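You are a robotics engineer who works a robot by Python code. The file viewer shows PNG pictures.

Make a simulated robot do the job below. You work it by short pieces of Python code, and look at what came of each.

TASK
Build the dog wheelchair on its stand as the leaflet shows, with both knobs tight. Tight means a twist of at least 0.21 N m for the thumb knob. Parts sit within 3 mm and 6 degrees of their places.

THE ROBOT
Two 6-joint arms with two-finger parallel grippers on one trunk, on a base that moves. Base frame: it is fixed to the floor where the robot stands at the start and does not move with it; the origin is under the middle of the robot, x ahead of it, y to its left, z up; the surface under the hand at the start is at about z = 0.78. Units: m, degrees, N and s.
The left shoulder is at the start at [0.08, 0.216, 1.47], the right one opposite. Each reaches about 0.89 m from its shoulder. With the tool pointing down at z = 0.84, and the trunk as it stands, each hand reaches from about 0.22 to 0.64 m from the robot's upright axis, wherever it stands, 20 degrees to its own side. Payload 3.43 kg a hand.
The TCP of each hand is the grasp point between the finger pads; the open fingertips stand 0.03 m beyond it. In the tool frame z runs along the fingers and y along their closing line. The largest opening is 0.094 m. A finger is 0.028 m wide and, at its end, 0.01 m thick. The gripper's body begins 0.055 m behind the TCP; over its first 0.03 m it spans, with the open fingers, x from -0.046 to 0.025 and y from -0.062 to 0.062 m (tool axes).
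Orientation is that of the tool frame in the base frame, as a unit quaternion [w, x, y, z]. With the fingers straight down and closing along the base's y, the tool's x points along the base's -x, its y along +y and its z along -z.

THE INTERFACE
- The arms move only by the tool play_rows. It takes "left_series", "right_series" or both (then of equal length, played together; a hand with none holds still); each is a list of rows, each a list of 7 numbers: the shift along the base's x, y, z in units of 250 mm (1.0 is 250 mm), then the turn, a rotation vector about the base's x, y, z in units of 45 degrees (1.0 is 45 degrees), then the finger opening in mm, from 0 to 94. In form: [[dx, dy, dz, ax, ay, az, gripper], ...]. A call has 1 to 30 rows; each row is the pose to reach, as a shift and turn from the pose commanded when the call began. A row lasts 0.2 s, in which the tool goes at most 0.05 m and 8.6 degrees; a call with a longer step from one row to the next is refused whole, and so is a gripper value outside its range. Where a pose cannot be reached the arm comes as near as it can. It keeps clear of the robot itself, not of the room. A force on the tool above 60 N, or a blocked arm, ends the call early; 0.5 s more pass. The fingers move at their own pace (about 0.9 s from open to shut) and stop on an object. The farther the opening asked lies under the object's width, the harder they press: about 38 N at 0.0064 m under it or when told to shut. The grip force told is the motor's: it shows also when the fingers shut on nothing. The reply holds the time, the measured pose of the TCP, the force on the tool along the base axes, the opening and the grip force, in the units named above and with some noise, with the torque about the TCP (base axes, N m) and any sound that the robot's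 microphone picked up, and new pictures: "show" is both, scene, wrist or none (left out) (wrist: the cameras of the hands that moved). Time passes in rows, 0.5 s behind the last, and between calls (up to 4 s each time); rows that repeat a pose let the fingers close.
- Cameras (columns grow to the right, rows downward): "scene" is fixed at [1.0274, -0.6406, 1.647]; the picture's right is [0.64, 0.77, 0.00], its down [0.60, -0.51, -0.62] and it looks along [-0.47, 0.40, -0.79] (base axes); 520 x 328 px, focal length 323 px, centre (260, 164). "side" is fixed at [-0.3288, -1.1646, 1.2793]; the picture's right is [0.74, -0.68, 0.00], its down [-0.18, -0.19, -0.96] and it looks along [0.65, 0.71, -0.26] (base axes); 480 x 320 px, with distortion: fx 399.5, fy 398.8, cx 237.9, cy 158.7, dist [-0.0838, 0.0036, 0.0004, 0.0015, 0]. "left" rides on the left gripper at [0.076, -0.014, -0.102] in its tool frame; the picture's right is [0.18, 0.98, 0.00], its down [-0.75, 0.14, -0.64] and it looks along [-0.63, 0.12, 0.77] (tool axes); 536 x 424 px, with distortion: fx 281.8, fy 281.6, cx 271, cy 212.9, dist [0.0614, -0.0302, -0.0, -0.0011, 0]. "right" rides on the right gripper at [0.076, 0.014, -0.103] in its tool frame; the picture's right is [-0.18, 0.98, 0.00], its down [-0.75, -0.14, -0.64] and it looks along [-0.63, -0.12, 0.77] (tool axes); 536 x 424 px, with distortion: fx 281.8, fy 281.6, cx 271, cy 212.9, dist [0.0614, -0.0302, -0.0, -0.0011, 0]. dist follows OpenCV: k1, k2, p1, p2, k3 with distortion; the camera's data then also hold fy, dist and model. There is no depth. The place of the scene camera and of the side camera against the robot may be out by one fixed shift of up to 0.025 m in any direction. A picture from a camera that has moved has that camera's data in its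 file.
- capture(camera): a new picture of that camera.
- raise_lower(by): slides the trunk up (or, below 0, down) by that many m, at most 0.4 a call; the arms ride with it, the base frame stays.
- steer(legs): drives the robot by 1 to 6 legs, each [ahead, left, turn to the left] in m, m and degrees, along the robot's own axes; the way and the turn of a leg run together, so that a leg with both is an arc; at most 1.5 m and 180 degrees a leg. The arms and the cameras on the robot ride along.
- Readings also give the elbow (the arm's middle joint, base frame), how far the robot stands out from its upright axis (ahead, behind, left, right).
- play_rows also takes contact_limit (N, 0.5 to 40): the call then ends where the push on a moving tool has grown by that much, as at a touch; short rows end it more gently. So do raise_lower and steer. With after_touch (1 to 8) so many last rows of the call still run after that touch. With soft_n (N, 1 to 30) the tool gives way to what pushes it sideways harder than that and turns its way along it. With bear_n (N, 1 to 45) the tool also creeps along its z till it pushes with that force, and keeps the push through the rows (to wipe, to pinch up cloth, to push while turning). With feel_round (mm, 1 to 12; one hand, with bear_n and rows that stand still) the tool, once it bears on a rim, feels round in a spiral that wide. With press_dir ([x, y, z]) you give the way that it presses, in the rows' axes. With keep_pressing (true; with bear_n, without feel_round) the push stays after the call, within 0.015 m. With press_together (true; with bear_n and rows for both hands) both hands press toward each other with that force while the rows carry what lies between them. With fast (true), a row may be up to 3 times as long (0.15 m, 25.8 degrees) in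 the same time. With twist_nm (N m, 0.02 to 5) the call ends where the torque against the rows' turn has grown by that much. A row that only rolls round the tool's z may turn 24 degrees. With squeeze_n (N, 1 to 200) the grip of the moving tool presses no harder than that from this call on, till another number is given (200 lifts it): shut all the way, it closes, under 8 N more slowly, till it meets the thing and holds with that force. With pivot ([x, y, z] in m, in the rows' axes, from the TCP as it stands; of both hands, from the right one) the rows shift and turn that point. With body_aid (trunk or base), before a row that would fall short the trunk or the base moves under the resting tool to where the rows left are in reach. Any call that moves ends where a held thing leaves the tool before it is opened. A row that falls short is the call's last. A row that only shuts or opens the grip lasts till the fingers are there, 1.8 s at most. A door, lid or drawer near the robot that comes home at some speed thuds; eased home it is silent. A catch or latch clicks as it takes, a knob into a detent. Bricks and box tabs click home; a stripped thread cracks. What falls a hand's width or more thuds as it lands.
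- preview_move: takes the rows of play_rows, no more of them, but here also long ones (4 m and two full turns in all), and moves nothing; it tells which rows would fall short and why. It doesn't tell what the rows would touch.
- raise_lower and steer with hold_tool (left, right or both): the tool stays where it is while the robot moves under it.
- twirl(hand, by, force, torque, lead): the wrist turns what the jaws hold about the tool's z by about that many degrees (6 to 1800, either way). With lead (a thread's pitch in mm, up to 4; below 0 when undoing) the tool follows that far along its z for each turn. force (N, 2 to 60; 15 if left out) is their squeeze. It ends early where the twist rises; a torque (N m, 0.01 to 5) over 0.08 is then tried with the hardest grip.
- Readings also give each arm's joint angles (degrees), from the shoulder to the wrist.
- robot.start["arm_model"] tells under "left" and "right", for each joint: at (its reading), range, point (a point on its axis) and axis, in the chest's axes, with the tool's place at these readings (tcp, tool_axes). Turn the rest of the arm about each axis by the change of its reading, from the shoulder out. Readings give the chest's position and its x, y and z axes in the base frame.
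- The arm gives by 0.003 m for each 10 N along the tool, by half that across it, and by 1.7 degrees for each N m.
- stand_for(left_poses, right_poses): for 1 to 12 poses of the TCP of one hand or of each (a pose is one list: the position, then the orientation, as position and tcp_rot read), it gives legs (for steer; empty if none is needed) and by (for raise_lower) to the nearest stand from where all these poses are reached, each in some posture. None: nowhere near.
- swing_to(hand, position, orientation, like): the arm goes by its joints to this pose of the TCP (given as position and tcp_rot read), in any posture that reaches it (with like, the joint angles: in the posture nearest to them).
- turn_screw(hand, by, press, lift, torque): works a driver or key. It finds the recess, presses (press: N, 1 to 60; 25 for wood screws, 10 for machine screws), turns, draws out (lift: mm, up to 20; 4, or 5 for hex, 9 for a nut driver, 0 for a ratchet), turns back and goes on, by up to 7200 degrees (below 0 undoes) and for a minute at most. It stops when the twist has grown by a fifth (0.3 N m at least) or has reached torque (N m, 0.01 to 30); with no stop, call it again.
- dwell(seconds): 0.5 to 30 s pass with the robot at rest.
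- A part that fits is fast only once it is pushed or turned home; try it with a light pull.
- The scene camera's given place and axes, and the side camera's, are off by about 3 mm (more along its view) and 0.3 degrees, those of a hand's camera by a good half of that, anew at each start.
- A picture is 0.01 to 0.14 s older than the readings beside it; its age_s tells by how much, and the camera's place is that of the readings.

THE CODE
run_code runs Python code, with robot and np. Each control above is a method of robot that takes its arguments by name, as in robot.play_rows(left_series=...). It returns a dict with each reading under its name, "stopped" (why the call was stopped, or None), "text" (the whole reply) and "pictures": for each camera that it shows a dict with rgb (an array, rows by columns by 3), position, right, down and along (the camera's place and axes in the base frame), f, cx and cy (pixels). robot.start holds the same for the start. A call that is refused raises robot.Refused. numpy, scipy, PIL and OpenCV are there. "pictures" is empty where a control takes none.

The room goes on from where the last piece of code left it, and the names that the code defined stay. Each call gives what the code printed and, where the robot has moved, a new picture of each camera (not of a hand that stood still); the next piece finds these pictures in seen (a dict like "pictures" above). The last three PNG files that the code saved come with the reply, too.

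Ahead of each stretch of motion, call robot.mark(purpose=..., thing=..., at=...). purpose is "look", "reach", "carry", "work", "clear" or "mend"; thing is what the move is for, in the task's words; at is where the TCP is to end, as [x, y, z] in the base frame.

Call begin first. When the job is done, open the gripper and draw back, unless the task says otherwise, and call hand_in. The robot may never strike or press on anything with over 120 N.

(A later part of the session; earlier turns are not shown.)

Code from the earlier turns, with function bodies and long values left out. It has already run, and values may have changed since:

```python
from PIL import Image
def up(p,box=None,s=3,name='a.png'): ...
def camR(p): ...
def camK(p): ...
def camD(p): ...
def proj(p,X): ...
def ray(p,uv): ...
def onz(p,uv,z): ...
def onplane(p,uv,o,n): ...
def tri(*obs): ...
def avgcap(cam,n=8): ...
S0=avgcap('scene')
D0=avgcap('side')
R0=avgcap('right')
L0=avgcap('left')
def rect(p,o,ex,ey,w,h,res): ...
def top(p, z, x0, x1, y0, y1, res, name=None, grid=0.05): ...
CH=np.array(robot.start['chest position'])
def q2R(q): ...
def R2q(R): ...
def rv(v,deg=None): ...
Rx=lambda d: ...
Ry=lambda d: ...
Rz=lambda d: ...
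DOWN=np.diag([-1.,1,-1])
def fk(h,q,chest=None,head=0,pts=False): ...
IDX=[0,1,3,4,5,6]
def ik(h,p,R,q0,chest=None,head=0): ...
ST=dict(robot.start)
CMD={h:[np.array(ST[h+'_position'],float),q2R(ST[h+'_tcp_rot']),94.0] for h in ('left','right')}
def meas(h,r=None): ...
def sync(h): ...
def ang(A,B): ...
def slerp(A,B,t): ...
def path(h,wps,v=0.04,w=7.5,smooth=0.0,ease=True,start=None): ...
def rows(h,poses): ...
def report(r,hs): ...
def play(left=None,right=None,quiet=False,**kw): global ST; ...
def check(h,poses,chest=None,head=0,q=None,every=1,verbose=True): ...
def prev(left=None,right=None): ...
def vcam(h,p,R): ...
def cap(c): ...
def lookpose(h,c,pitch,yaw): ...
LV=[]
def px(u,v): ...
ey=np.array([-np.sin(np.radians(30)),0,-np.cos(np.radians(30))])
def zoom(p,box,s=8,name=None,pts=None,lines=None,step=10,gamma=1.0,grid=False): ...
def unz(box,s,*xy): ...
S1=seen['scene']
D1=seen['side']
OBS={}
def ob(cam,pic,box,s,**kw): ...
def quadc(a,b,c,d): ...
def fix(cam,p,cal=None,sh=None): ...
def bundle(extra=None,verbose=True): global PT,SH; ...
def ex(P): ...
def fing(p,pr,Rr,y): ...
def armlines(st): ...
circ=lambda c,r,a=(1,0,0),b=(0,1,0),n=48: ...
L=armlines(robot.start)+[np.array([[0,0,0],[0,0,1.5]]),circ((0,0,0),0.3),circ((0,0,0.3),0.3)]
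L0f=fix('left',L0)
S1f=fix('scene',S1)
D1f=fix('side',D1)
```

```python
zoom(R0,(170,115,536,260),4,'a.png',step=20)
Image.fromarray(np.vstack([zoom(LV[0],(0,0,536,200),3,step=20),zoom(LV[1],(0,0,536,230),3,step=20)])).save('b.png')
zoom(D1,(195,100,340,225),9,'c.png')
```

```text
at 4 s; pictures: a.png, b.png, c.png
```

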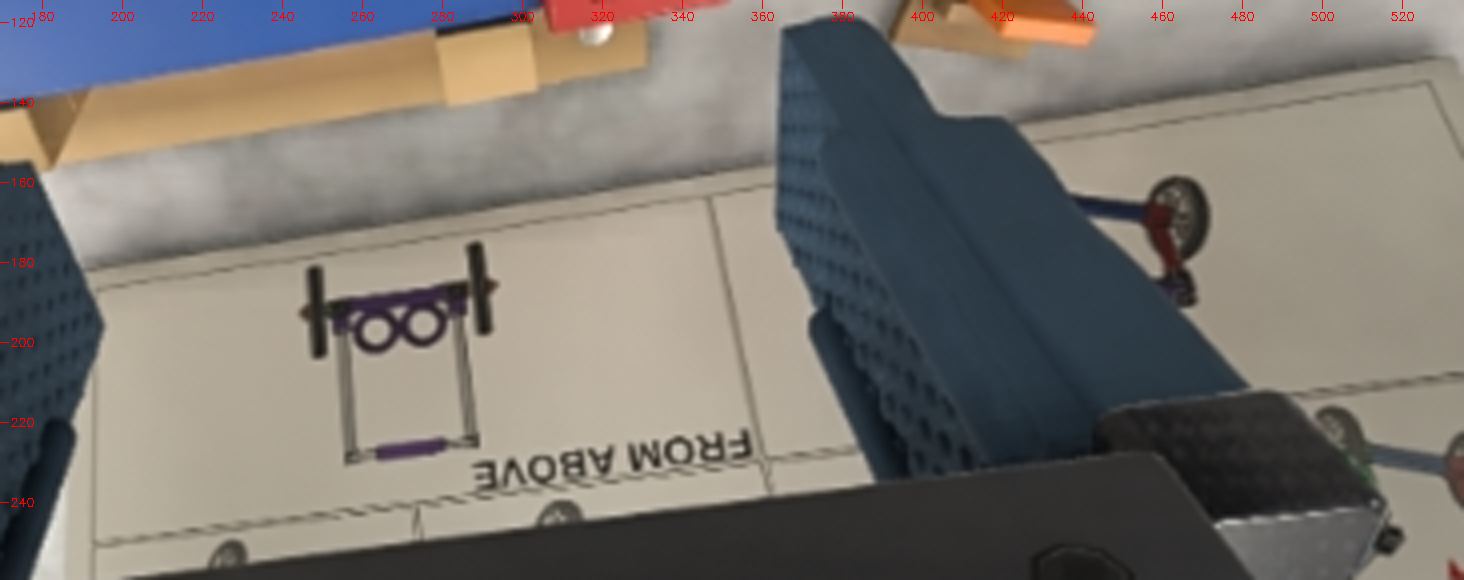

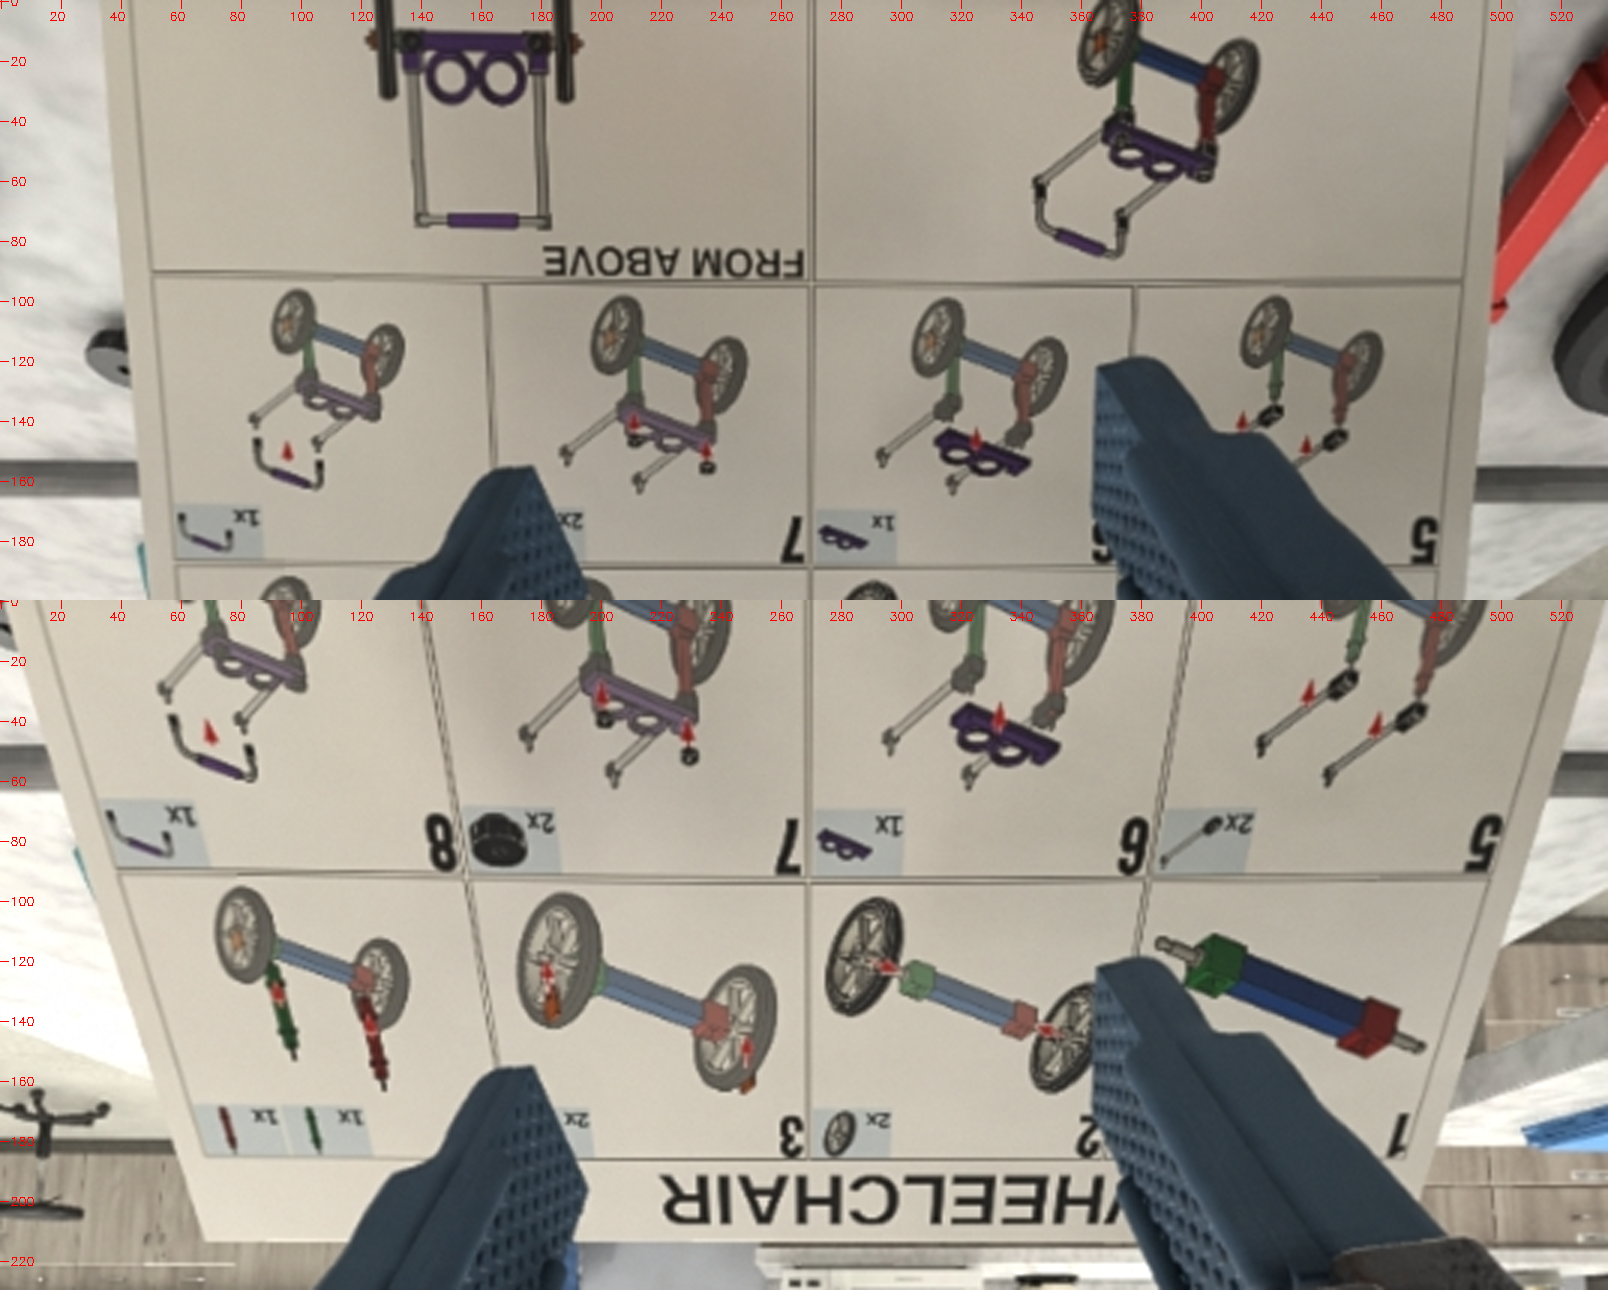

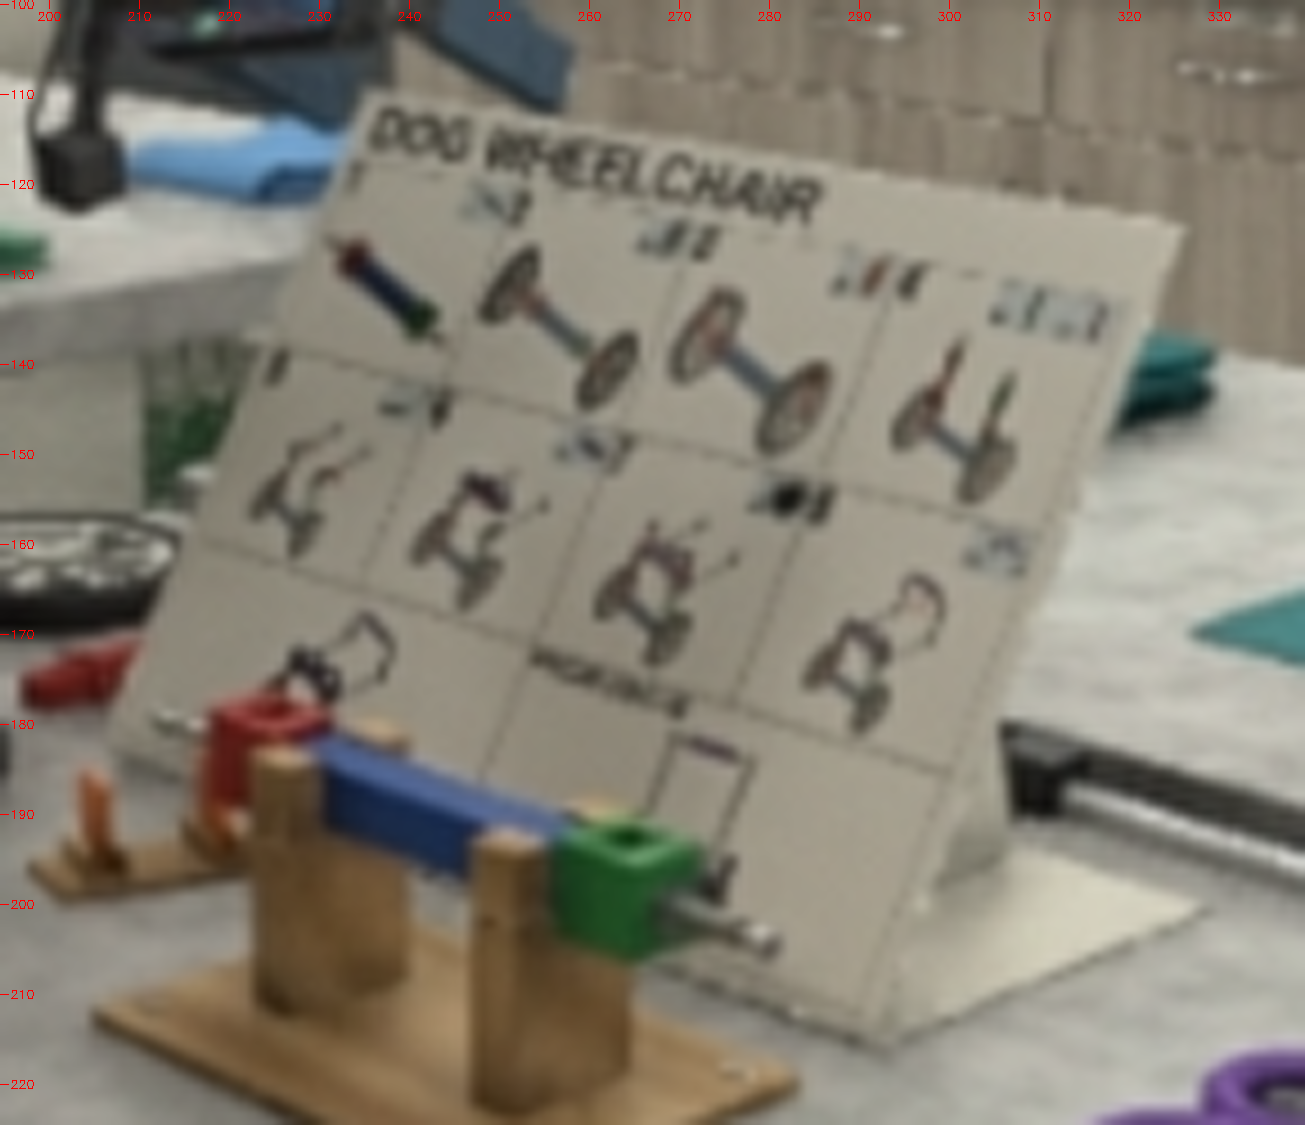

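```python
ob('right',R0,(170,115),4,BL=(1450,57),gcl=(765,460),grl=(95,545))
ob('right',LV[0],(0,0),3,gcl=(811,283),grl=(151,274),gcu=(809,567),gru=(174,563))
ob('right',LV[1],(0,0),3,gcu=(808,281),gru=(118,270),TR=(207,641))
ob('side',D1,(195,100),9,BL=(100,745),BR=(888,1052),TL=(368,88),gcl=(532,642),grl=(948,773),gcu=(615,430),gru=(1047,525))
ob('scene',S1,(128,210),14,BR=(1090,30))
bundle(ex,False)
ks=['BL','BR','TL','TR','gcl','grl','gcu','gru']
for k in ks+['gH','rH','tL','tR','bRN']: print(k,PT[k],[(c,np.round(proj(fix(c,p),PT[k])[0]-uv,1).tolist()) for c,p,uv in OBS[k]])
A=np.array([PT[k] for k in ks]); co=np.linalg.lstsq(np.c_[np.ones(len(A)),A[:,1],A[:,2]-1],A[:,0],rcond=None)[0]; print(co, np.c_[np.ones(len(A)),A[:,1],A[:,2]-1]@co-A[:,0])
R0f=fix('right',R0);L0f=fix('left',L0);S1f=fix('scene',S1);D1f=fix('side',D1)
Image.fromarray(rect(fix('right',LV[0]),[0.601,-0.29,0.88],[0,-1,0],ey,0.13,0.10,0.0001)).save('a.png')
Image.fromarray(rect(fix('right',LV[0]),[0.601,-0.08,0.88],[0,-1,0],ey,0.13,0.10,0.0001)).save('b.png')
zoom(D1,(110,155,215,200),14,'c.png')
```

```text
shift [-2.4155 -3.9003 -9.6354] {'scene': ([0.3, -0.3, -0.6], [-0.11, 0.05, -0.11]), 'side': ([0.1, 0.6, -0.9], [-0.15, 0.01, -0.03]), 'left': ([0.2, -0.4, -0.1], [0.03, 0.0, 0.02]), 'right': ([-0.3, 0.0, -2.1], [0.08, -0.04, -0.03])}
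BL [ 0.5471 -0.0336  0.7808] [('right', [0.0, -0.0]), ('side', [0.1, 0.0])]
BR [ 0.5479 -0.459   0.7788] [('side', [-0.3, -0.2]), ('scene', [-0.1, 0.3])]
TL [ 0.6968 -0.0356  1.0436] [('scene', [0.1, -0.4]), ('left', [0.1, -0.1]), ('right', [-0.2, 0.1]), ('side', [-0.1, 0.0])]
TR [ 0.6936 -0.4577  1.0438] [('right', [-0.0, -0.0]), ('side', [0.1, -0.3]), ('right', [0.0, -0.4])]
gcl [ 0.59   -0.2461  0.8656] [('right', [0.1, -0.3]), ('right', [-0.1, 0.3]), ('side', [-0.0, 0.0])]
grl [ 0.5897 -0.4477  0.8651] [('right', [0.2, -0.1]), ('right', [-0.1, 0.0]), ('side', [0.1, -0.0])]
gcu [ 0.6331 -0.2472  0.9429] [('right', [-0.5, 0.4]), ('right', [0.5, -0.5]), ('side', [0.2, -0.3])]
gru [ 0.6348 -0.449   0.9413] [('right', [0.2, 0.7]), ('right', [-0.3, -0.1]), ('side', [-0.3, 1.0])]
gH [ 0.432  -0.4472  0.8813] [('right', [-0.1, -0.1]), ('scene', [0.2, 0.2]), ('side', [-0.0, 0.1])]
rH [ 0.433  -0.2761  0.8813] [('right', [0.0, -0.0]), ('scene', [0.0, 0.1]), ('side', [-0.0, 0.2])]
tL [ 0.4326 -0.2126  0.8634] [('right', [0.2, 0.0]), ('scene', [-0.5, 0.2]), ('side', [0.1, -0.3])]
tR [ 0.4303 -0.5114  0.8636] [('right', [0.1, 0.0]), ('scene', [-0.3, 0.0]), ('side', [-0.1, 0.2])]
bRN [ 0.3619 -0.4611  0.7847] [('right', [-0.1, -0.0]), ('side', [0.0, -0.3])]
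[0.6697 0.0043 0.5615] [-0.0007 -0.0044 -0.0027 -0.0012  0.0032  0.0024  0.0035 -0.    ]
at 4 s; pictures: a.png, b.png, c.png
```

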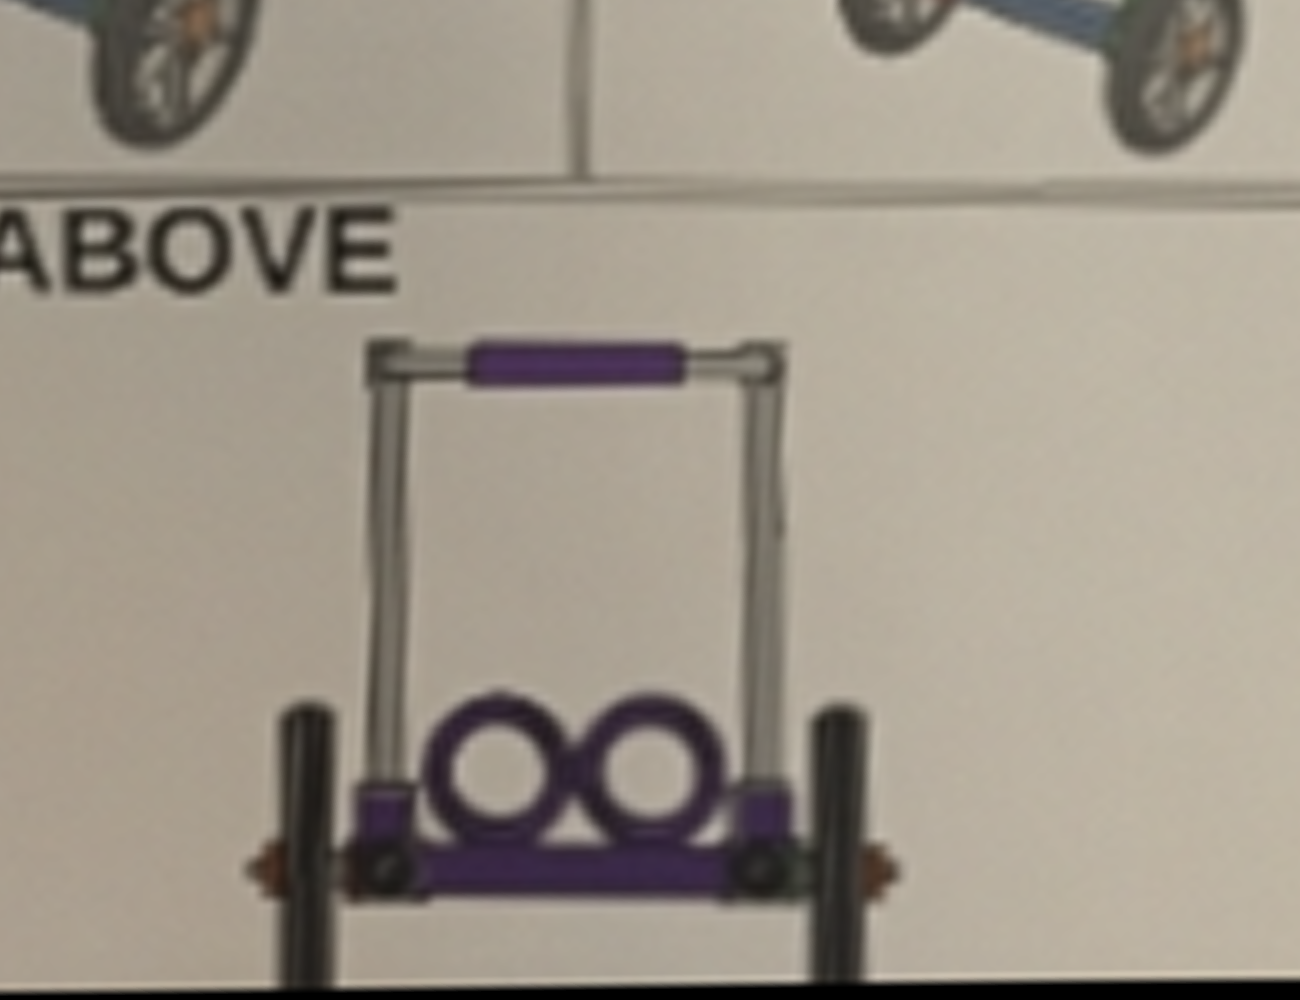

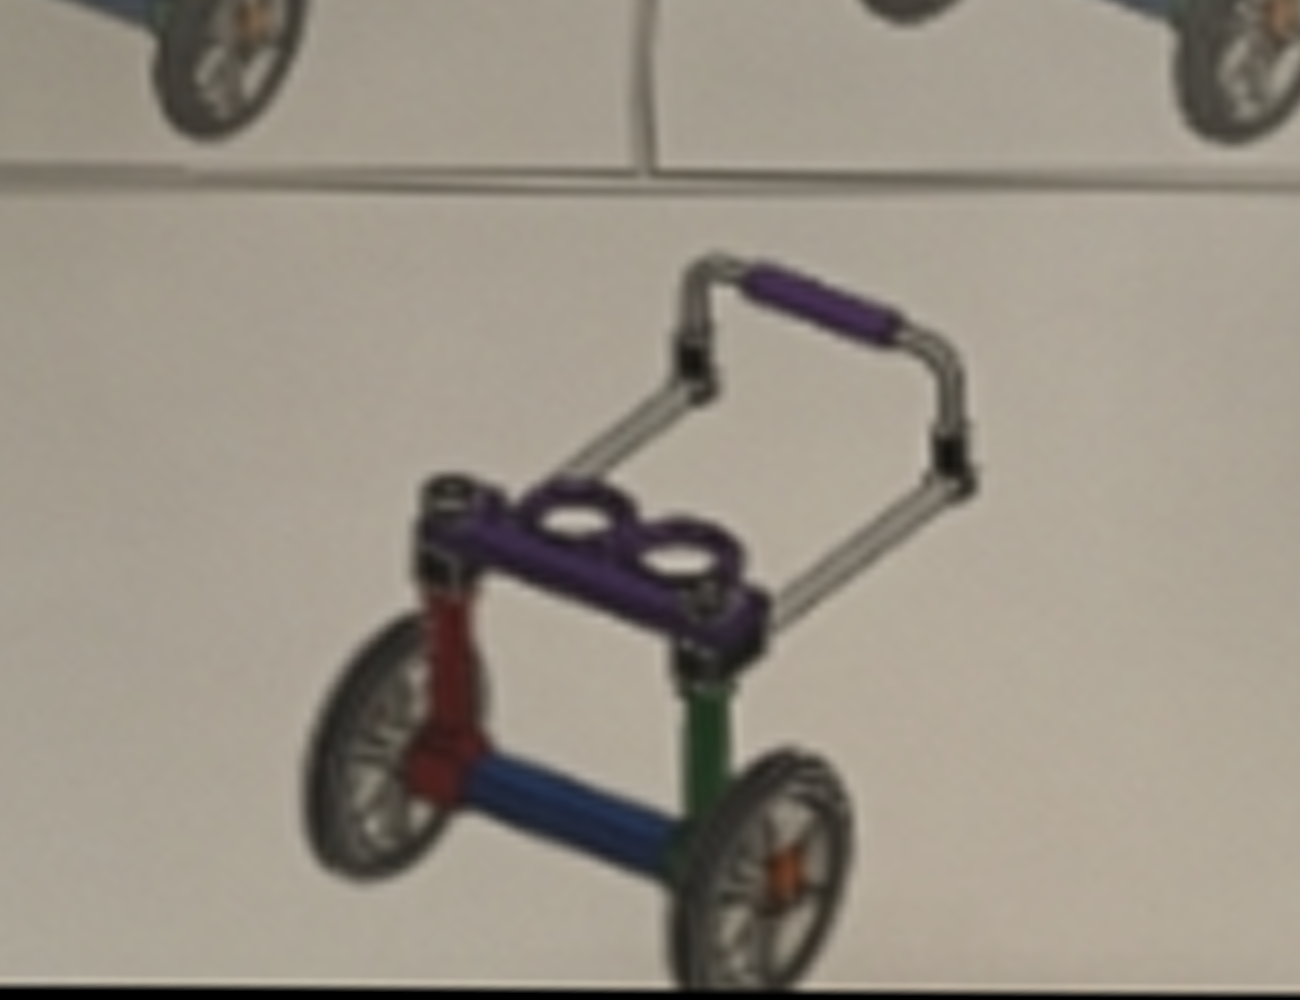

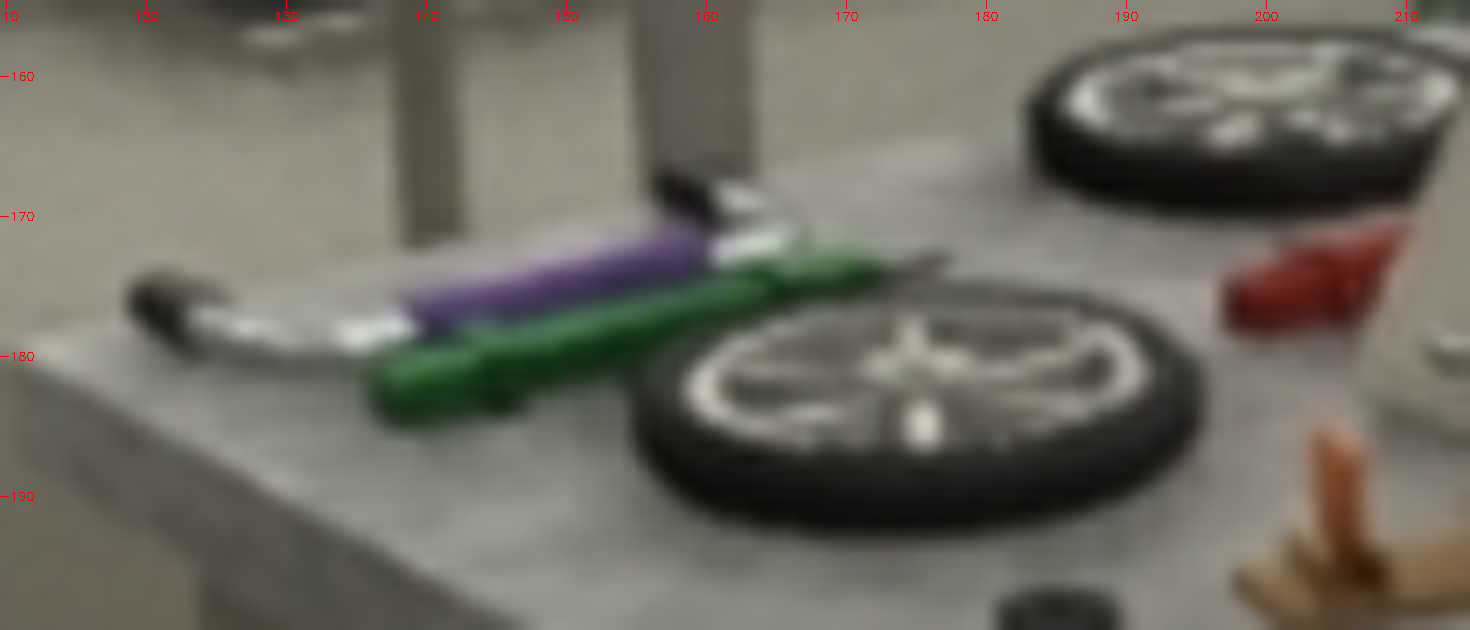

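```python
ZT=0.779
def box(c,hs,R=np.eye(3)): return ('box',np.array(c,float),np.array(hs,float),R)
def aab(x0,x1,y0,y1,z0,z1): return box([(x0+x1)/2,(y0+y1)/2,(z0+z1)/2],[(x1-x0)/2,(y1-y0)/2,(z1-z0)/2])
def cyl(c,ax,r,hl): return ('cyl',np.array(c,float),np.array(ax,float),r,hl)
def sdf(o,X):
    if o[0]=='box':
        d=np.abs((X-o[1])@o[3])-o[2]
    else:
        Y=X-o[1]; a=Y@o[2]; d=np.c_[np.linalg.norm(Y-a[:,None]*o[2],axis=1)-o[3],np.abs(a)-o[4]]
    return np.linalg.norm(np.maximum(d,0),axis=1)+np.minimum(d.max(1),0)
ENV={'table':aab(0.29,0.82,-1.2,0.25,0.74,ZT),'far':aab(0.818,1.6,-1.2,0.25,0.74,0.796),'lefttable':aab(0.5165,1.3,0.277,1.8,0.85,0.899),
 'leaflet':box([0.620,-0.2465,0.9115],[0.002,0.212,0.153],Ry(29.5)),
 'strut1':box([0.675,-0.121,0.88],[0.022,0.002,0.112],Ry(-15.4)),'strut2':box([0.675,-0.375,0.88],[0.022,0.002,0.112],Ry(-15.4)),
 'standbase':aab(0.362,0.503,-0.461,-0.262,0.77,0.786),'forks':aab(0.40,0.465,-0.428,-0.295,0.78,0.877),'axle':aab(0.418,0.447,-0.465,-0.258,0.846,0.882),
 'stubL':cyl([0.4327,-0.235,0.864],[0,1,0],0.005,0.023),'stubR':cyl([0.4315,-0.488,0.864],[0,1,0],0.005,0.023),
 'clip1':box([0.4506,-0.1537,0.80],[0.004,0.013,0.022],Rz(-17.7)),'clip2':box([0.4958,-0.1686,0.80],[0.004,0.013,0.022],Rz(-17.7)),
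 'knob1':cyl([0.3727,-0.1463,0.788],[0,0,1],0.016,0.009),'knob2':cyl([0.712,-0.568,0.788],[0,0,1],0.016,0.009),
 'saddle':aab(0.47,0.669,-0.645,-0.555,0.779,0.793),'green':aab(0.337,0.52,0.098,0.122,0.779,0.80),'red':box([0.638,0.032,0.79],[0.093,0.011,0.011],Rz(7)),
 'yoke':aab(0.33,0.52,0.137,0.235,0.779,0.80)}
def grid(x0,x1,y0,y1,z0,z1,n=(3,5,2)):
    return np.array([[x,y,z] for x in np.linspace(x0,x1,n[0]) for y in np.linspace(y0,y1,n[1]) for z in np.linspace(z0,z1,n[2])])
def handpts(h,g):
    w=g/2000; s=1 if h=='right' else -1
    F=[grid(-.014,.014,a*w,a*(w+t),z,z,(3,2,1)) for a in(1,-1) for z,t in((0.03,0.01),(0.015,0.012),(0.0,0.015),(-0.02,0.02),(-0.04,0.022),(-0.055,0.022))]
    B=[grid(-.046,.025,-.062,.062,-.085,-.055,(4,7,2)),grid(-.046,.03,-.055,.055,-.11,-.11,(4,5,1)),grid(.062,.10,s*.014-.016,s*.014+.016,-.135,-.095,(2,2,2))]
    return np.vstack(F),np.vstack(B)
def robopts(h,q,g,chest,head=0):
    p,R,P=fk(h,q,chest,head,True); F,B=handpts(h,g)
    X=[p+F@R.T,p+B@R.T]; r=[np.zeros(len(F)),np.zeros(len(B))]; nm=['finger']*len(F)+['body']*len(B)
    for a,b,rad,n_ in ((P[1],P[3],0.055,'upper'),(P[3],P[4],0.043,'fore'),(P[4],P[5],0.042,'fore'),(P[5],P[5]+0.09*R[:,2],0.04,'wrist')):
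        X.append(np.linspace(a,b,10)); r.append(np.full(10,rad)); nm+=[n_]*10
    return np.vstack(X),np.concatenate(r),nm
def clear(h,q,g,chest,head=0,skip=(),held=None,n=2):
    X,r,nm=robopts(h,q,g,chest,head)
    if held is not None:
        p,R=fk(h,q,chest,head); X=np.vstack([X,p+held@R.T]); r=np.r_[r,np.zeros(len(held))]; nm=nm+['held']*len(held)
    o=[]
    for k,e in ENV.items():
        if k in skip: continue
        d=sdf(e,X)-r; i=d.argmin(); o.append((int(round(d[i]*1000)),k,nm[i]))
    return sorted(o)[:n]
def plan(h,poses,chest=None,head=0,q=None,every=1,skip=(),held=None,verbose=True):
    q=np.array(ST[h+'_joint angles'] if q is None else q,float); chest=np.array(ST['chest position'] if chest is None else chest,float)
    for i,ps in enumerate(poses):
        q,e=ik(h,ps[0],ps[1],q,chest,head)
        if verbose and (i%every==0 or i==len(poses)-1 or e>1): print(h[0],i,np.round(ps[0],3),np.round(q[IDX]).astype(int),'ERR %.0f'%e if e>1 else '',clear(h,q,ps[2] if len(ps)>2 else 40,chest,head,skip,held))
    return q
def mutual(ql,qr,gl,gr,chest,head=0,hl=None,hr=None):
    A,ra,na=robopts('left',ql,gl,chest,head);B,rb,nb=robopts('right',qr,gr,chest,head)
    if hl is not None: p,R=fk('left',ql,chest,head);A=np.vstack([A,p+hl@R.T]);ra=np.r_[ra,np.zeros(len(hl))];na=na+['held']*len(hl)
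    if hr is not None: p,R=fk('right',qr,chest,head);B=np.vstack([B,p+hr@R.T]);rb=np.r_[rb,np.zeros(len(hr))];nb=nb+['held']*len(hr)
    D=np.linalg.norm(A[:,None]-B[None],axis=2)-ra[:,None]-rb[None]; i,j=np.unravel_index(D.argmin(),D.shape); return int(D[i,j]*1000),na[i],nb[j]
az=lambda a:np.array([np.cos(np.radians(a)),np.sin(np.radians(a)),0])
WB=np.array([0.672,0.1665,0.791]); WA=np.array([0.439,0.009,0.791])
# picks
pL=WB+0.0645*az(240); pL[2]=0.812; RL=Rz(-30)@DOWN
pR=WA+0.0645*az(150); pR[2]=0.812; RR=Rz(60)@DOWN
for dz in (-0.08,-0.12):
    ch=CH+[0,0,dz]
    ql=plan('left',[(pL,RL,36)],ch); qr=plan('right',[(pR,RR,36)],ch); print(mutual(ql,qr,36,36,ch))
AXL=np.array([0.4330,-0.2395,0.864]); AXR=np.array([0.4317,-0.4837,0.864])
hubL=RL.T@(WB-pL); hubR=RR.T@(WA-pR); print(hubL,hubR)
def wheelpose(h,c,roll):
    R=Ry(roll)@(Rx(-90)@RL if h=='left' else Rx(90)@RR); return c-R@(hubL if h=='left' else hubR),R
for by,bx,dz in ((-0.3,0,-0.1),(-0.36,0,-0.1),(-0.36,0,-0.15),(-0.36,-0.05,-0.15)):
    ch=CH+[bx,by,dz]; print('--',ch)
    for roll in (0,):
        plan('left',[(*wheelpose('left',AXL+[0,d,0],roll),20) for d in (0.05,0)],ch,q=[0,30,0,80,80,-90,0])
    for roll in (0,45):
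        plan('right',[(*wheelpose('right',AXR-[0,d,0],roll),20) for d in (0.05,0)],ch,q=[0,30,0,80,80,-90,0])
```

```text
l 0 [0.64  0.111 0.812] [-11  45  25   0 -70 -19]  [(3, 'table', 'finger'), (34, 'red', 'finger')]
r 0 [0.383 0.041 0.812] [-40   7  87   0 -94 -20]  [(3, 'table', 'finger'), (30, 'green', 'finger')]
(57, 'fore', 'fore')
l 0 [0.64  0.111 0.812] [-11  39  44   0 -83 -19]  [(3, 'table', 'finger'), (34, 'red', 'finger')]
r 0 [0.383 0.041 0.812] [ -40    7   94    0 -101  -20]  [(3, 'table', 'finger'), (30, 'green', 'finger')]
(35, 'fore', 'fore')
[-0.      0.0645  0.021 ] [-0.     -0.0645  0.021 ]
-- [ 0.0005 -0.3     1.3688]
l 0 [ 0.401 -0.168  0.92 ] [  21    0   81   87 -110  -40]  [(42, 'stubL', 'finger'), (55, 'clip1', 'body')]
l 1 [ 0.401 -0.218  0.92 ] [  12   -3   84   88 -102  -39]  [(24, 'axle', 'finger'), (32, 'stubL', 'finger')]
r 0 [ 0.376 -0.555  0.896] [  39    1   76   80 -115  -76] ERR 48 [(16, 'stubR', 'finger'), (29, 'table', 'body')]
r 1 [ 0.376 -0.505  0.896] [  33   -1   78   82 -115  -75] ERR 25 [(13, 'axle', 'finger'), (24, 'stubR', 'finger')]
r 0 [ 0.415 -0.555  0.926] [  36    6   76   84 -115  -25] ERR 37 [(32, 'stubR', 'finger'), (48, 'axle', 'finger')]
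r 1 [ 0.415 -0.505  0.926] [  30    4   77   85 -115  -25] ERR 16 [(21, 'axle', 'finger'), (29, 'stubR', 'finger')]
-- [ 0.0005 -0.36    1.3688]
l 0 [ 0.401 -0.168  0.92 ] [  29    2   79   85 -115  -40] ERR 14 [(37, 'stubL', 'finger'), (53, 'clip1', 'body')]
l 1 [ 0.401 -0.218  0.92 ] [  22    0   81   86 -112  -40]  [(24, 'axle', 'finger'), (32, 'stubL', 'finger')]
r 0 [ 0.376 -0.555  0.896] [  32   -1   78   82 -115  -75] ERR 21 [(30, 'table', 'body'), (31, 'stubR', 'finger')]
r 1 [ 0.376 -0.505  0.896] [  24   -2   79   84 -114  -75]  [(26, 'axle', 'finger'), (30, 'table', 'body')]
r 0 [ 0.415 -0.555  0.926] [  29    4   78   85 -115  -24] ERR 12 [(39, 'stubR', 'finger'), (58, 'axle', 'finger')]
r 1 [ 0.415 -0.505  0.926] [  22    2   79   87 -112  -24]  [(26, 'axle', 'finger'), (32, 'stubR', 'finger')]
-- [ 0.0005 -0.36    1.3188]
l 0 [ 0.401 -0.168  0.92 ] [  29    0   90   90 -115  -30] ERR 15 [(37, 'stubL', 'finger'), (53, 'clip1', 'body')]
l 1 [ 0.401 -0.218  0.92 ] [  22   -1   92   90 -112  -30]  [(24, 'axle', 'finger'), (32, 'stubL', 'finger')]
r 0 [ 0.376 -0.555  0.896] [  31   -4   90   88 -115  -64] ERR 23 [(30, 'table', 'body'), (31, 'stubR', 'finger')]
r 1 [ 0.376 -0.505  0.896] [  24   -4   90   88 -114  -64]  [(26, 'axle', 'finger'), (30, 'table', 'body')]
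r 0 [ 0.415 -0.555  0.926] [  29    2   88   90 -115  -14] ERR 13 [(39, 'stubR', 'finger'), (58, 'axle', 'finger')]
r 1 [ 0.415 -0.505  0.926] [  22    1   90   90 -112  -14]  [(26, 'axle', 'finger'), (32, 'stubR', 'finger')]
-- [-0.0495 -0.36    1.3188]
l 0 [ 0.401 -0.168  0.92 ] [  26    9   79   89 -115  -32] ERR 3 [(41, 'stubL', 'finger'), (54, 'clip1', 'body')]
l 1 [ 0.401 -0.218  0.92 ] [  19    6   83   90 -109  -31]  [(24, 'axle', 'finger'), (32, 'stubL', 'finger')]
r 0 [ 0.376 -0.555  0.896] [  28    5   80   87 -115  -66] ERR 10 [(30, 'table', 'body'), (37, 'stubR', 'finger')]
r 1 [ 0.376 -0.505  0.896] [  21    3   82   88 -111  -65]  [(26, 'axle', 'finger'), (30, 'table', 'body')]
r 0 [ 0.415 -0.555  0.926] [  26   11   77   89 -115  -17] ERR 2 [(41, 'stubR', 'finger'), (63, 'axle', 'finger')]
r 1 [ 0.415 -0.505  0.926] [  19    9   81   90 -109  -16]  [(26, 'axle', 'finger'), (32, 'stubR', 'finger')]
at 4 s; pictures: none, as the robot has not moved
```

```python
print('cabinet foot',onz(S1f,[(5,184),(100,135),(265,55),(275,57)],0.0))
for bx,dz in ((-0.08,-0.09),(-0.10,-0.09),(-0.10,-0.12)):
    ch=CH+[bx,-0.36,dz]; print('--',ch)
    plan('left',[(*wheelpose('left',AXL+[0,d,z],0),20) for d,z in ((0.05,0.12),(0.05,0),(0,0))],ch,q=[0,30,0,80,80,-90,0])
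    plan('right',[(*wheelpose('right',AXR+[0,-d,z],70),20) for d,z in ((0.05,0.12),(0.05,0),(0,0))],ch,q=[0,30,0,80,80,-90,0])
ch=CH+[0,0,-0.09]
dz=np.array([0,0,-0.09])
PLa=path('left',[(pL+[0,0,0.075],RL,36)],start=[CMD['left'][0]+dz,CMD['left'][1],94],v=0.03)
PRa=path('right',[([0.43,-0.06,0.95],Ry(-15)@Rz(45)@DOWN,50),(pR+[0,0,0.075],RR,36)],start=[CMD['right'][0]+dz,CMD['right'][1],94],smooth=2)
ql=plan('left',PLa,ch,every=2); qr=plan('right',PRa,ch,every=2); print(mutual(ql,qr,36,36,ch))
```

```text
cabinet foot [[-0.8311 -1.1229 -0.    ]
 [-0.8528 -0.5102  0.    ]
 [-0.8482  0.9805  0.    ]
 [-0.7703  1.0278  0.    ]]
-- [-0.0795 -0.36    1.3788]
l 0 [ 0.401 -0.168  1.04 ] [  24   13   84   93 -114  -22]  [(145, 'stubL', 'body'), (147, 'axle', 'finger')]
l 1 [ 0.401 -0.168  0.92 ] [  24   18   56   83 -113  -48]  [(42, 'stubL', 'finger'), (55, 'clip1', 'body')]
l 2 [ 0.401 -0.218  0.92 ] [  18   14   61   85 -107  -45]  [(24, 'axle', 'finger'), (32, 'stubL', 'finger')]
r 0 [ 0.443 -0.555  1.048] [  23   20   76   92 -112   16]  [(152, 'stubR', 'body'), (155, 'axle', 'finger')]
r 1 [ 0.443 -0.555  0.928] [  23   26   44   82 -111  -11]  [(42, 'stubR', 'finger'), (64, 'axle', 'finger')]
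r 2 [ 0.443 -0.505  0.928] [  17   22   51   85 -106   -8]  [(26, 'axle', 'finger'), (33, 'stubR', 'finger')]
-- [-0.0995 -0.36    1.3788]
l 0 [ 0.401 -0.168  1.04 ] [  23   16   80   93 -113  -23]  [(145, 'stubL', 'body'), (147, 'axle', 'finger')]
l 1 [ 0.401 -0.168  0.92 ] [  23   22   50   82 -112  -50]  [(42, 'stubL', 'finger'), (55, 'clip1', 'body')]
l 2 [ 0.401 -0.218  0.92 ] [  17   18   56   85 -107  -47]  [(24, 'axle', 'finger'), (32, 'stubL', 'finger')]
r 0 [ 0.443 -0.555  1.048] [  22   24   71   92 -112   14]  [(152, 'stubR', 'body'), (155, 'axle', 'finger')]
r 1 [ 0.443 -0.555  0.928] [  22   32   34   81 -110  -16]  [(42, 'stubR', 'finger'), (64, 'axle', 'finger')]
r 2 [ 0.443 -0.505  0.928] [  16   27   43   84 -105  -11]  [(26, 'axle', 'finger'), (33, 'stubR', 'finger')]
-- [-0.0995 -0.36    1.3488]
l 0 [ 0.401 -0.168  1.04 ] [  23   17   85   95 -113  -17]  [(145, 'stubL', 'body'), (147, 'axle', 'finger')]
l 1 [ 0.401 -0.168  0.92 ] [  23   19   59   85 -113  -42]  [(42, 'stubL', 'finger'), (55, 'clip1', 'body')]
l 2 [ 0.401 -0.218  0.92 ] [  17   16   65   87 -107  -40]  [(24, 'axle', 'finger'), (32, 'stubL', 'finger')]
r 0 [ 0.443 -0.555  1.048] [  22   24   76   94 -111   20]  [(152, 'stubR', 'body'), (155, 'axle', 'finger')]
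r 1 [ 0.443 -0.555  0.928] [  22   28   47   84 -111   -6]  [(42, 'stubR', 'finger'), (64, 'axle', 'finger')]
r 2 [ 0.443 -0.505  0.928] [  16   24   54   86 -106   -3]  [(26, 'axle', 'finger'), (33, 'stubR', 'finger')]
l 0 [0.659 0.074 1.039] [ -14   46   66    0 -112   11]  [(52, 'leaflet', 'finger'), (139, 'strut1', 'finger')]
l 2 [0.652 0.088 0.982] [ -13   42   64    0 -106    0]  [(52, 'leaflet', 'body'), (144, 'strut1', 'body')]
l 4 [0.645 0.101 0.926] [-11  39  60   0 -99 -12]  [(61, 'leaflet', 'body'), (97, 'red', 'finger')]
l 6 [0.64  0.111 0.887] [-11  38  55   0 -93 -19]  [(67, 'red', 'finger'), (69, 'leaflet', 'body')]
r 0 [ 0.515 -0.231  1.001] [  4 -13 126   6 -55 -18]  [(92, 'axle', 'body'), (98, 'strut1', 'finger')]
r 2 [ 0.491 -0.183  0.987] [ -5 -11 128   0 -71 -19]  [(108, 'leaflet', 'finger'), (114, 'axle', 'finger')]
r 4 [ 0.468 -0.135  0.972] [-14  -8 128  -4 -86 -19]  [(106, 'stubL', 'finger'), (114, 'clip1', 'finger')]
r 6 [ 0.443 -0.087  0.957] [ -23   -3  124   -7 -100  -20]  [(112, 'clip1', 'finger'), (114, 'stubL', 'finger')]
r 8 [ 0.417 -0.032  0.931] [ -31    2  116   -5 -107  -20]  [(113, 'clip1', 'finger'), (116, 'table', 'finger')]
r 10 [0.389 0.029 0.895] [ -39    6  104   -1 -109  -20]  [(77, 'green', 'finger'), (85, 'table', 'finger')]
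r 11 [0.383 0.041 0.887] [ -40    8  101    0 -109  -20]  [(65, 'green', 'finger'), (78, 'table', 'finger')]
(30, 'fore', 'fore')
at 4 s; pictures: none, as the robot has not moved
```

```python
def lift(by,**kw):
    global ST
    r=robot.raise_lower(by=by,**kw); ST=r
    for h in CMD: sync(h)
    report(r,CMD.keys()); return r
robot.mark(purpose='reach',thing='wheels',at=pL.tolist())
lift(-0.09)
PLa=path('left',[(pL+[0,0,0.075],RL,36)],v=0.022)
PRa=path('right',[([0.43,-0.06,0.95],Ry(-15)@Rz(45)@DOWN,50),(pR+[0,0,0.075],RR,36)],smooth=2)
r=play(left=PLa,right=PRa)
L1=cap('left');R1=cap('right')
top(fix('left',L1),0.80,0.58,0.76,0.06,0.26,0.0002,'a.png',grid=0.01)
top(fix('right',R1),0.80,0.33,0.54,-0.08,0.16,0.0002,'b.png',grid=0.01)
```

```text
left p [0.6594 0.0692 1.057 ] err [0. 0. 0.] ang 0.0 F [0.1, 0.4, -1.5] T [0.0, -0.02, 0.03] w 0.0941 gf 0.1 q [-14.0, 47.9, 0.0, 66.5, 0.0, -114.4, 14.0]
right p [ 0.5215 -0.2456  1.0057] err [0. 0. 0.] ang 0.0 F [0.5, -0.5, 0.8] T [-0.03, 0.02, -0.01] w 0.0941 gf 0.1 q [6.6, -12.9, 0.0, 125.0, 7.6, -50.6, -18.3]
t 5.4 chest [0.0002, 0.0011, 1.3795] stopped: None []
left p [0.6398 0.1123 0.8863] err [ 0.   1.7 -0.7] ang 0.3 F [-0.8, 0.6, 0.0] T [0.02, 0.01, 0.03] w 0.0364 gf 0.0 q [-10.5, 37.8, 0.0, 54.6, 0.0, -92.6, -19.3]
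right p [0.3833 0.0414 0.8862] err [ 0.2  0.2 -0.8] ang 0.2 F [-0.5, -0.4, -1.0] T [-0.01, 0.02, 0.06] w 0.036 gf 0.1 q [-40.3, 7.7, 0.0, 101.0, -0.2, -108.6, -19.9]
t 9.0 chest [0.0002, 0.0011, 1.3795] stopped: None ["left joints allow a turn about the tool's z of: [150.0, -190.0]", "right joints allow a turn about the tool's z of: [190.0, -150.0]"]
at 9 s; pictures: scene, right, left, side, a.png, b.png
```

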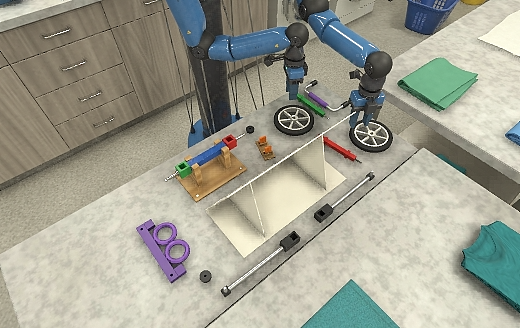

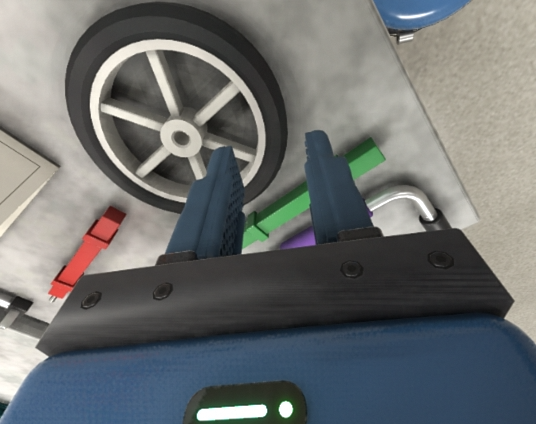

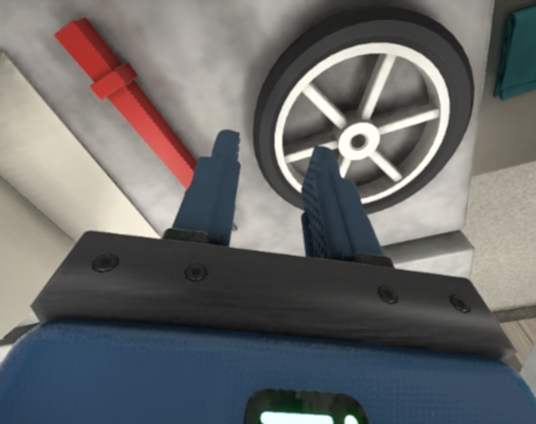

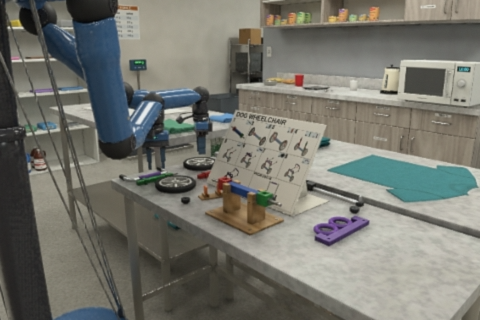

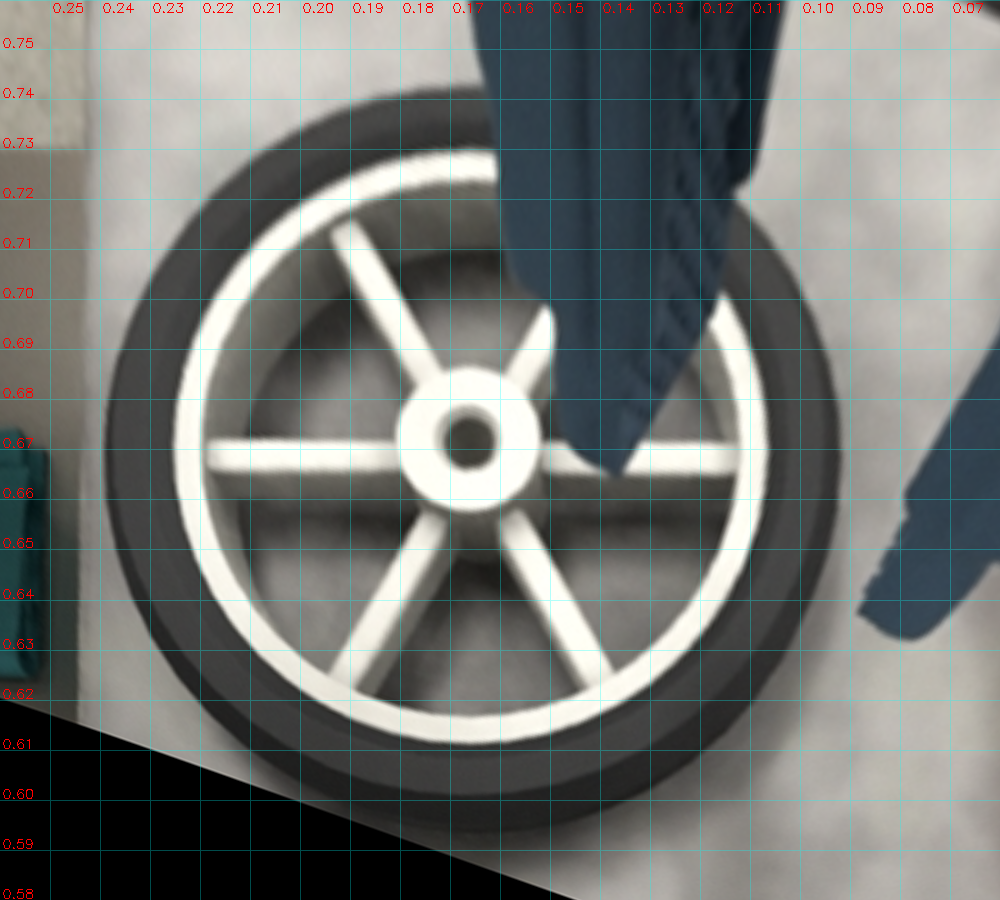

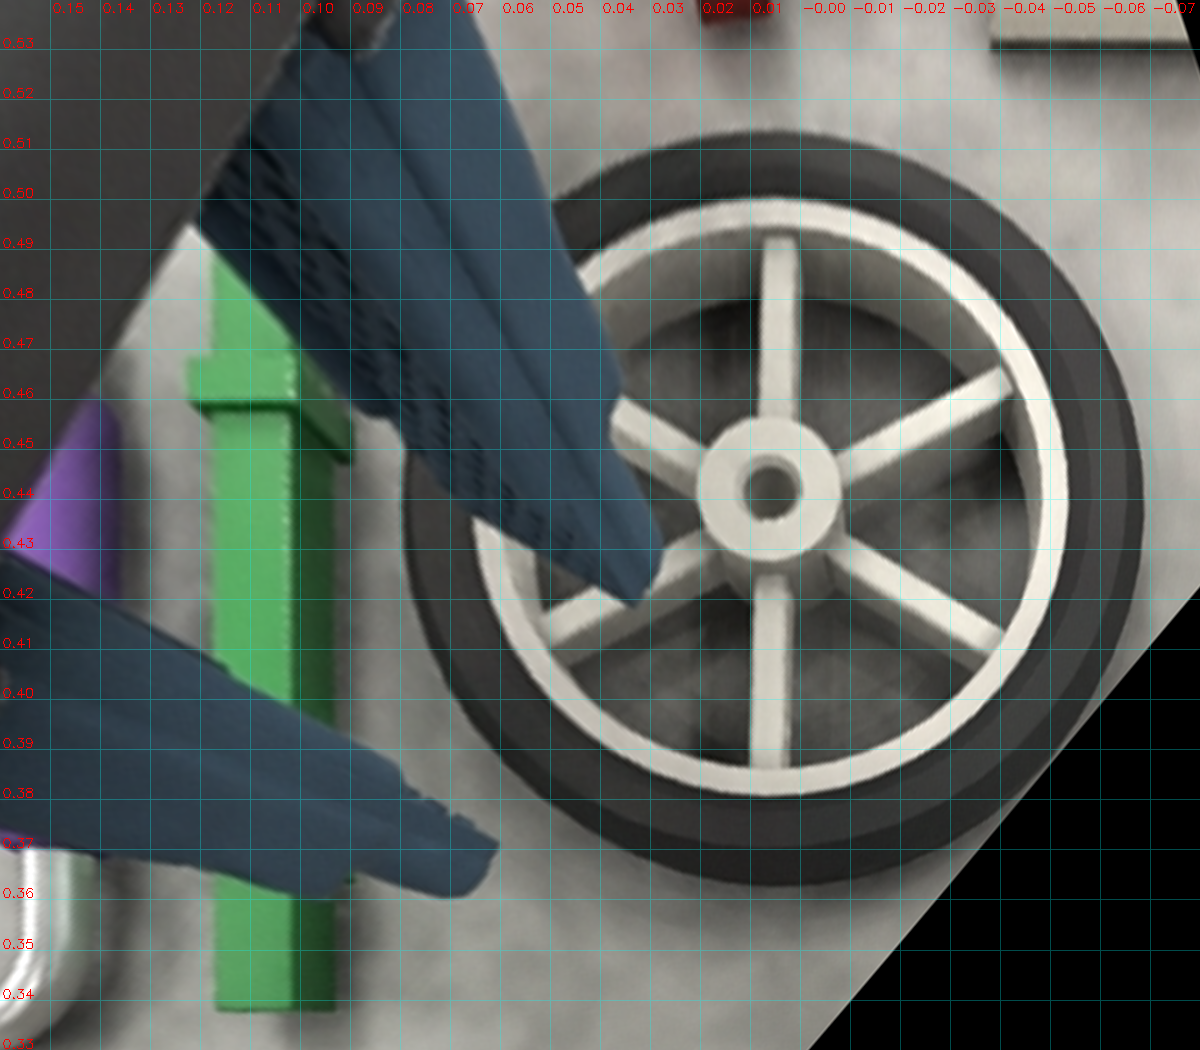

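```python
a=np.hstack([zoom(R0,(150,140,210,215),8),zoom(R1,(195,130,255,205),8),zoom(R1,(285,115,345,190),8)])
b=np.hstack([zoom(L0,(330,140,390,215),8),zoom(L1,(290,130,350,205),8),zoom(L1,(195,115,255,190),8)])
Image.fromarray(np.vstack([a,b])).save('a.png')
Image.fromarray(np.vstack([np.hstack([zoom(R1,(150,105,210,165),8),zoom(L1,(330,110,390,170),8),zoom(R1,(80,195,140,255),8)]),np.hstack([zoom(R0,(345,110,405,195),8),zoom(L0,(145,110,205,195),8),zoom(L1,(45,5,105,90),8)])])).save('b.png')
```

```text
at 9 s; pictures: a.png, b.png
```

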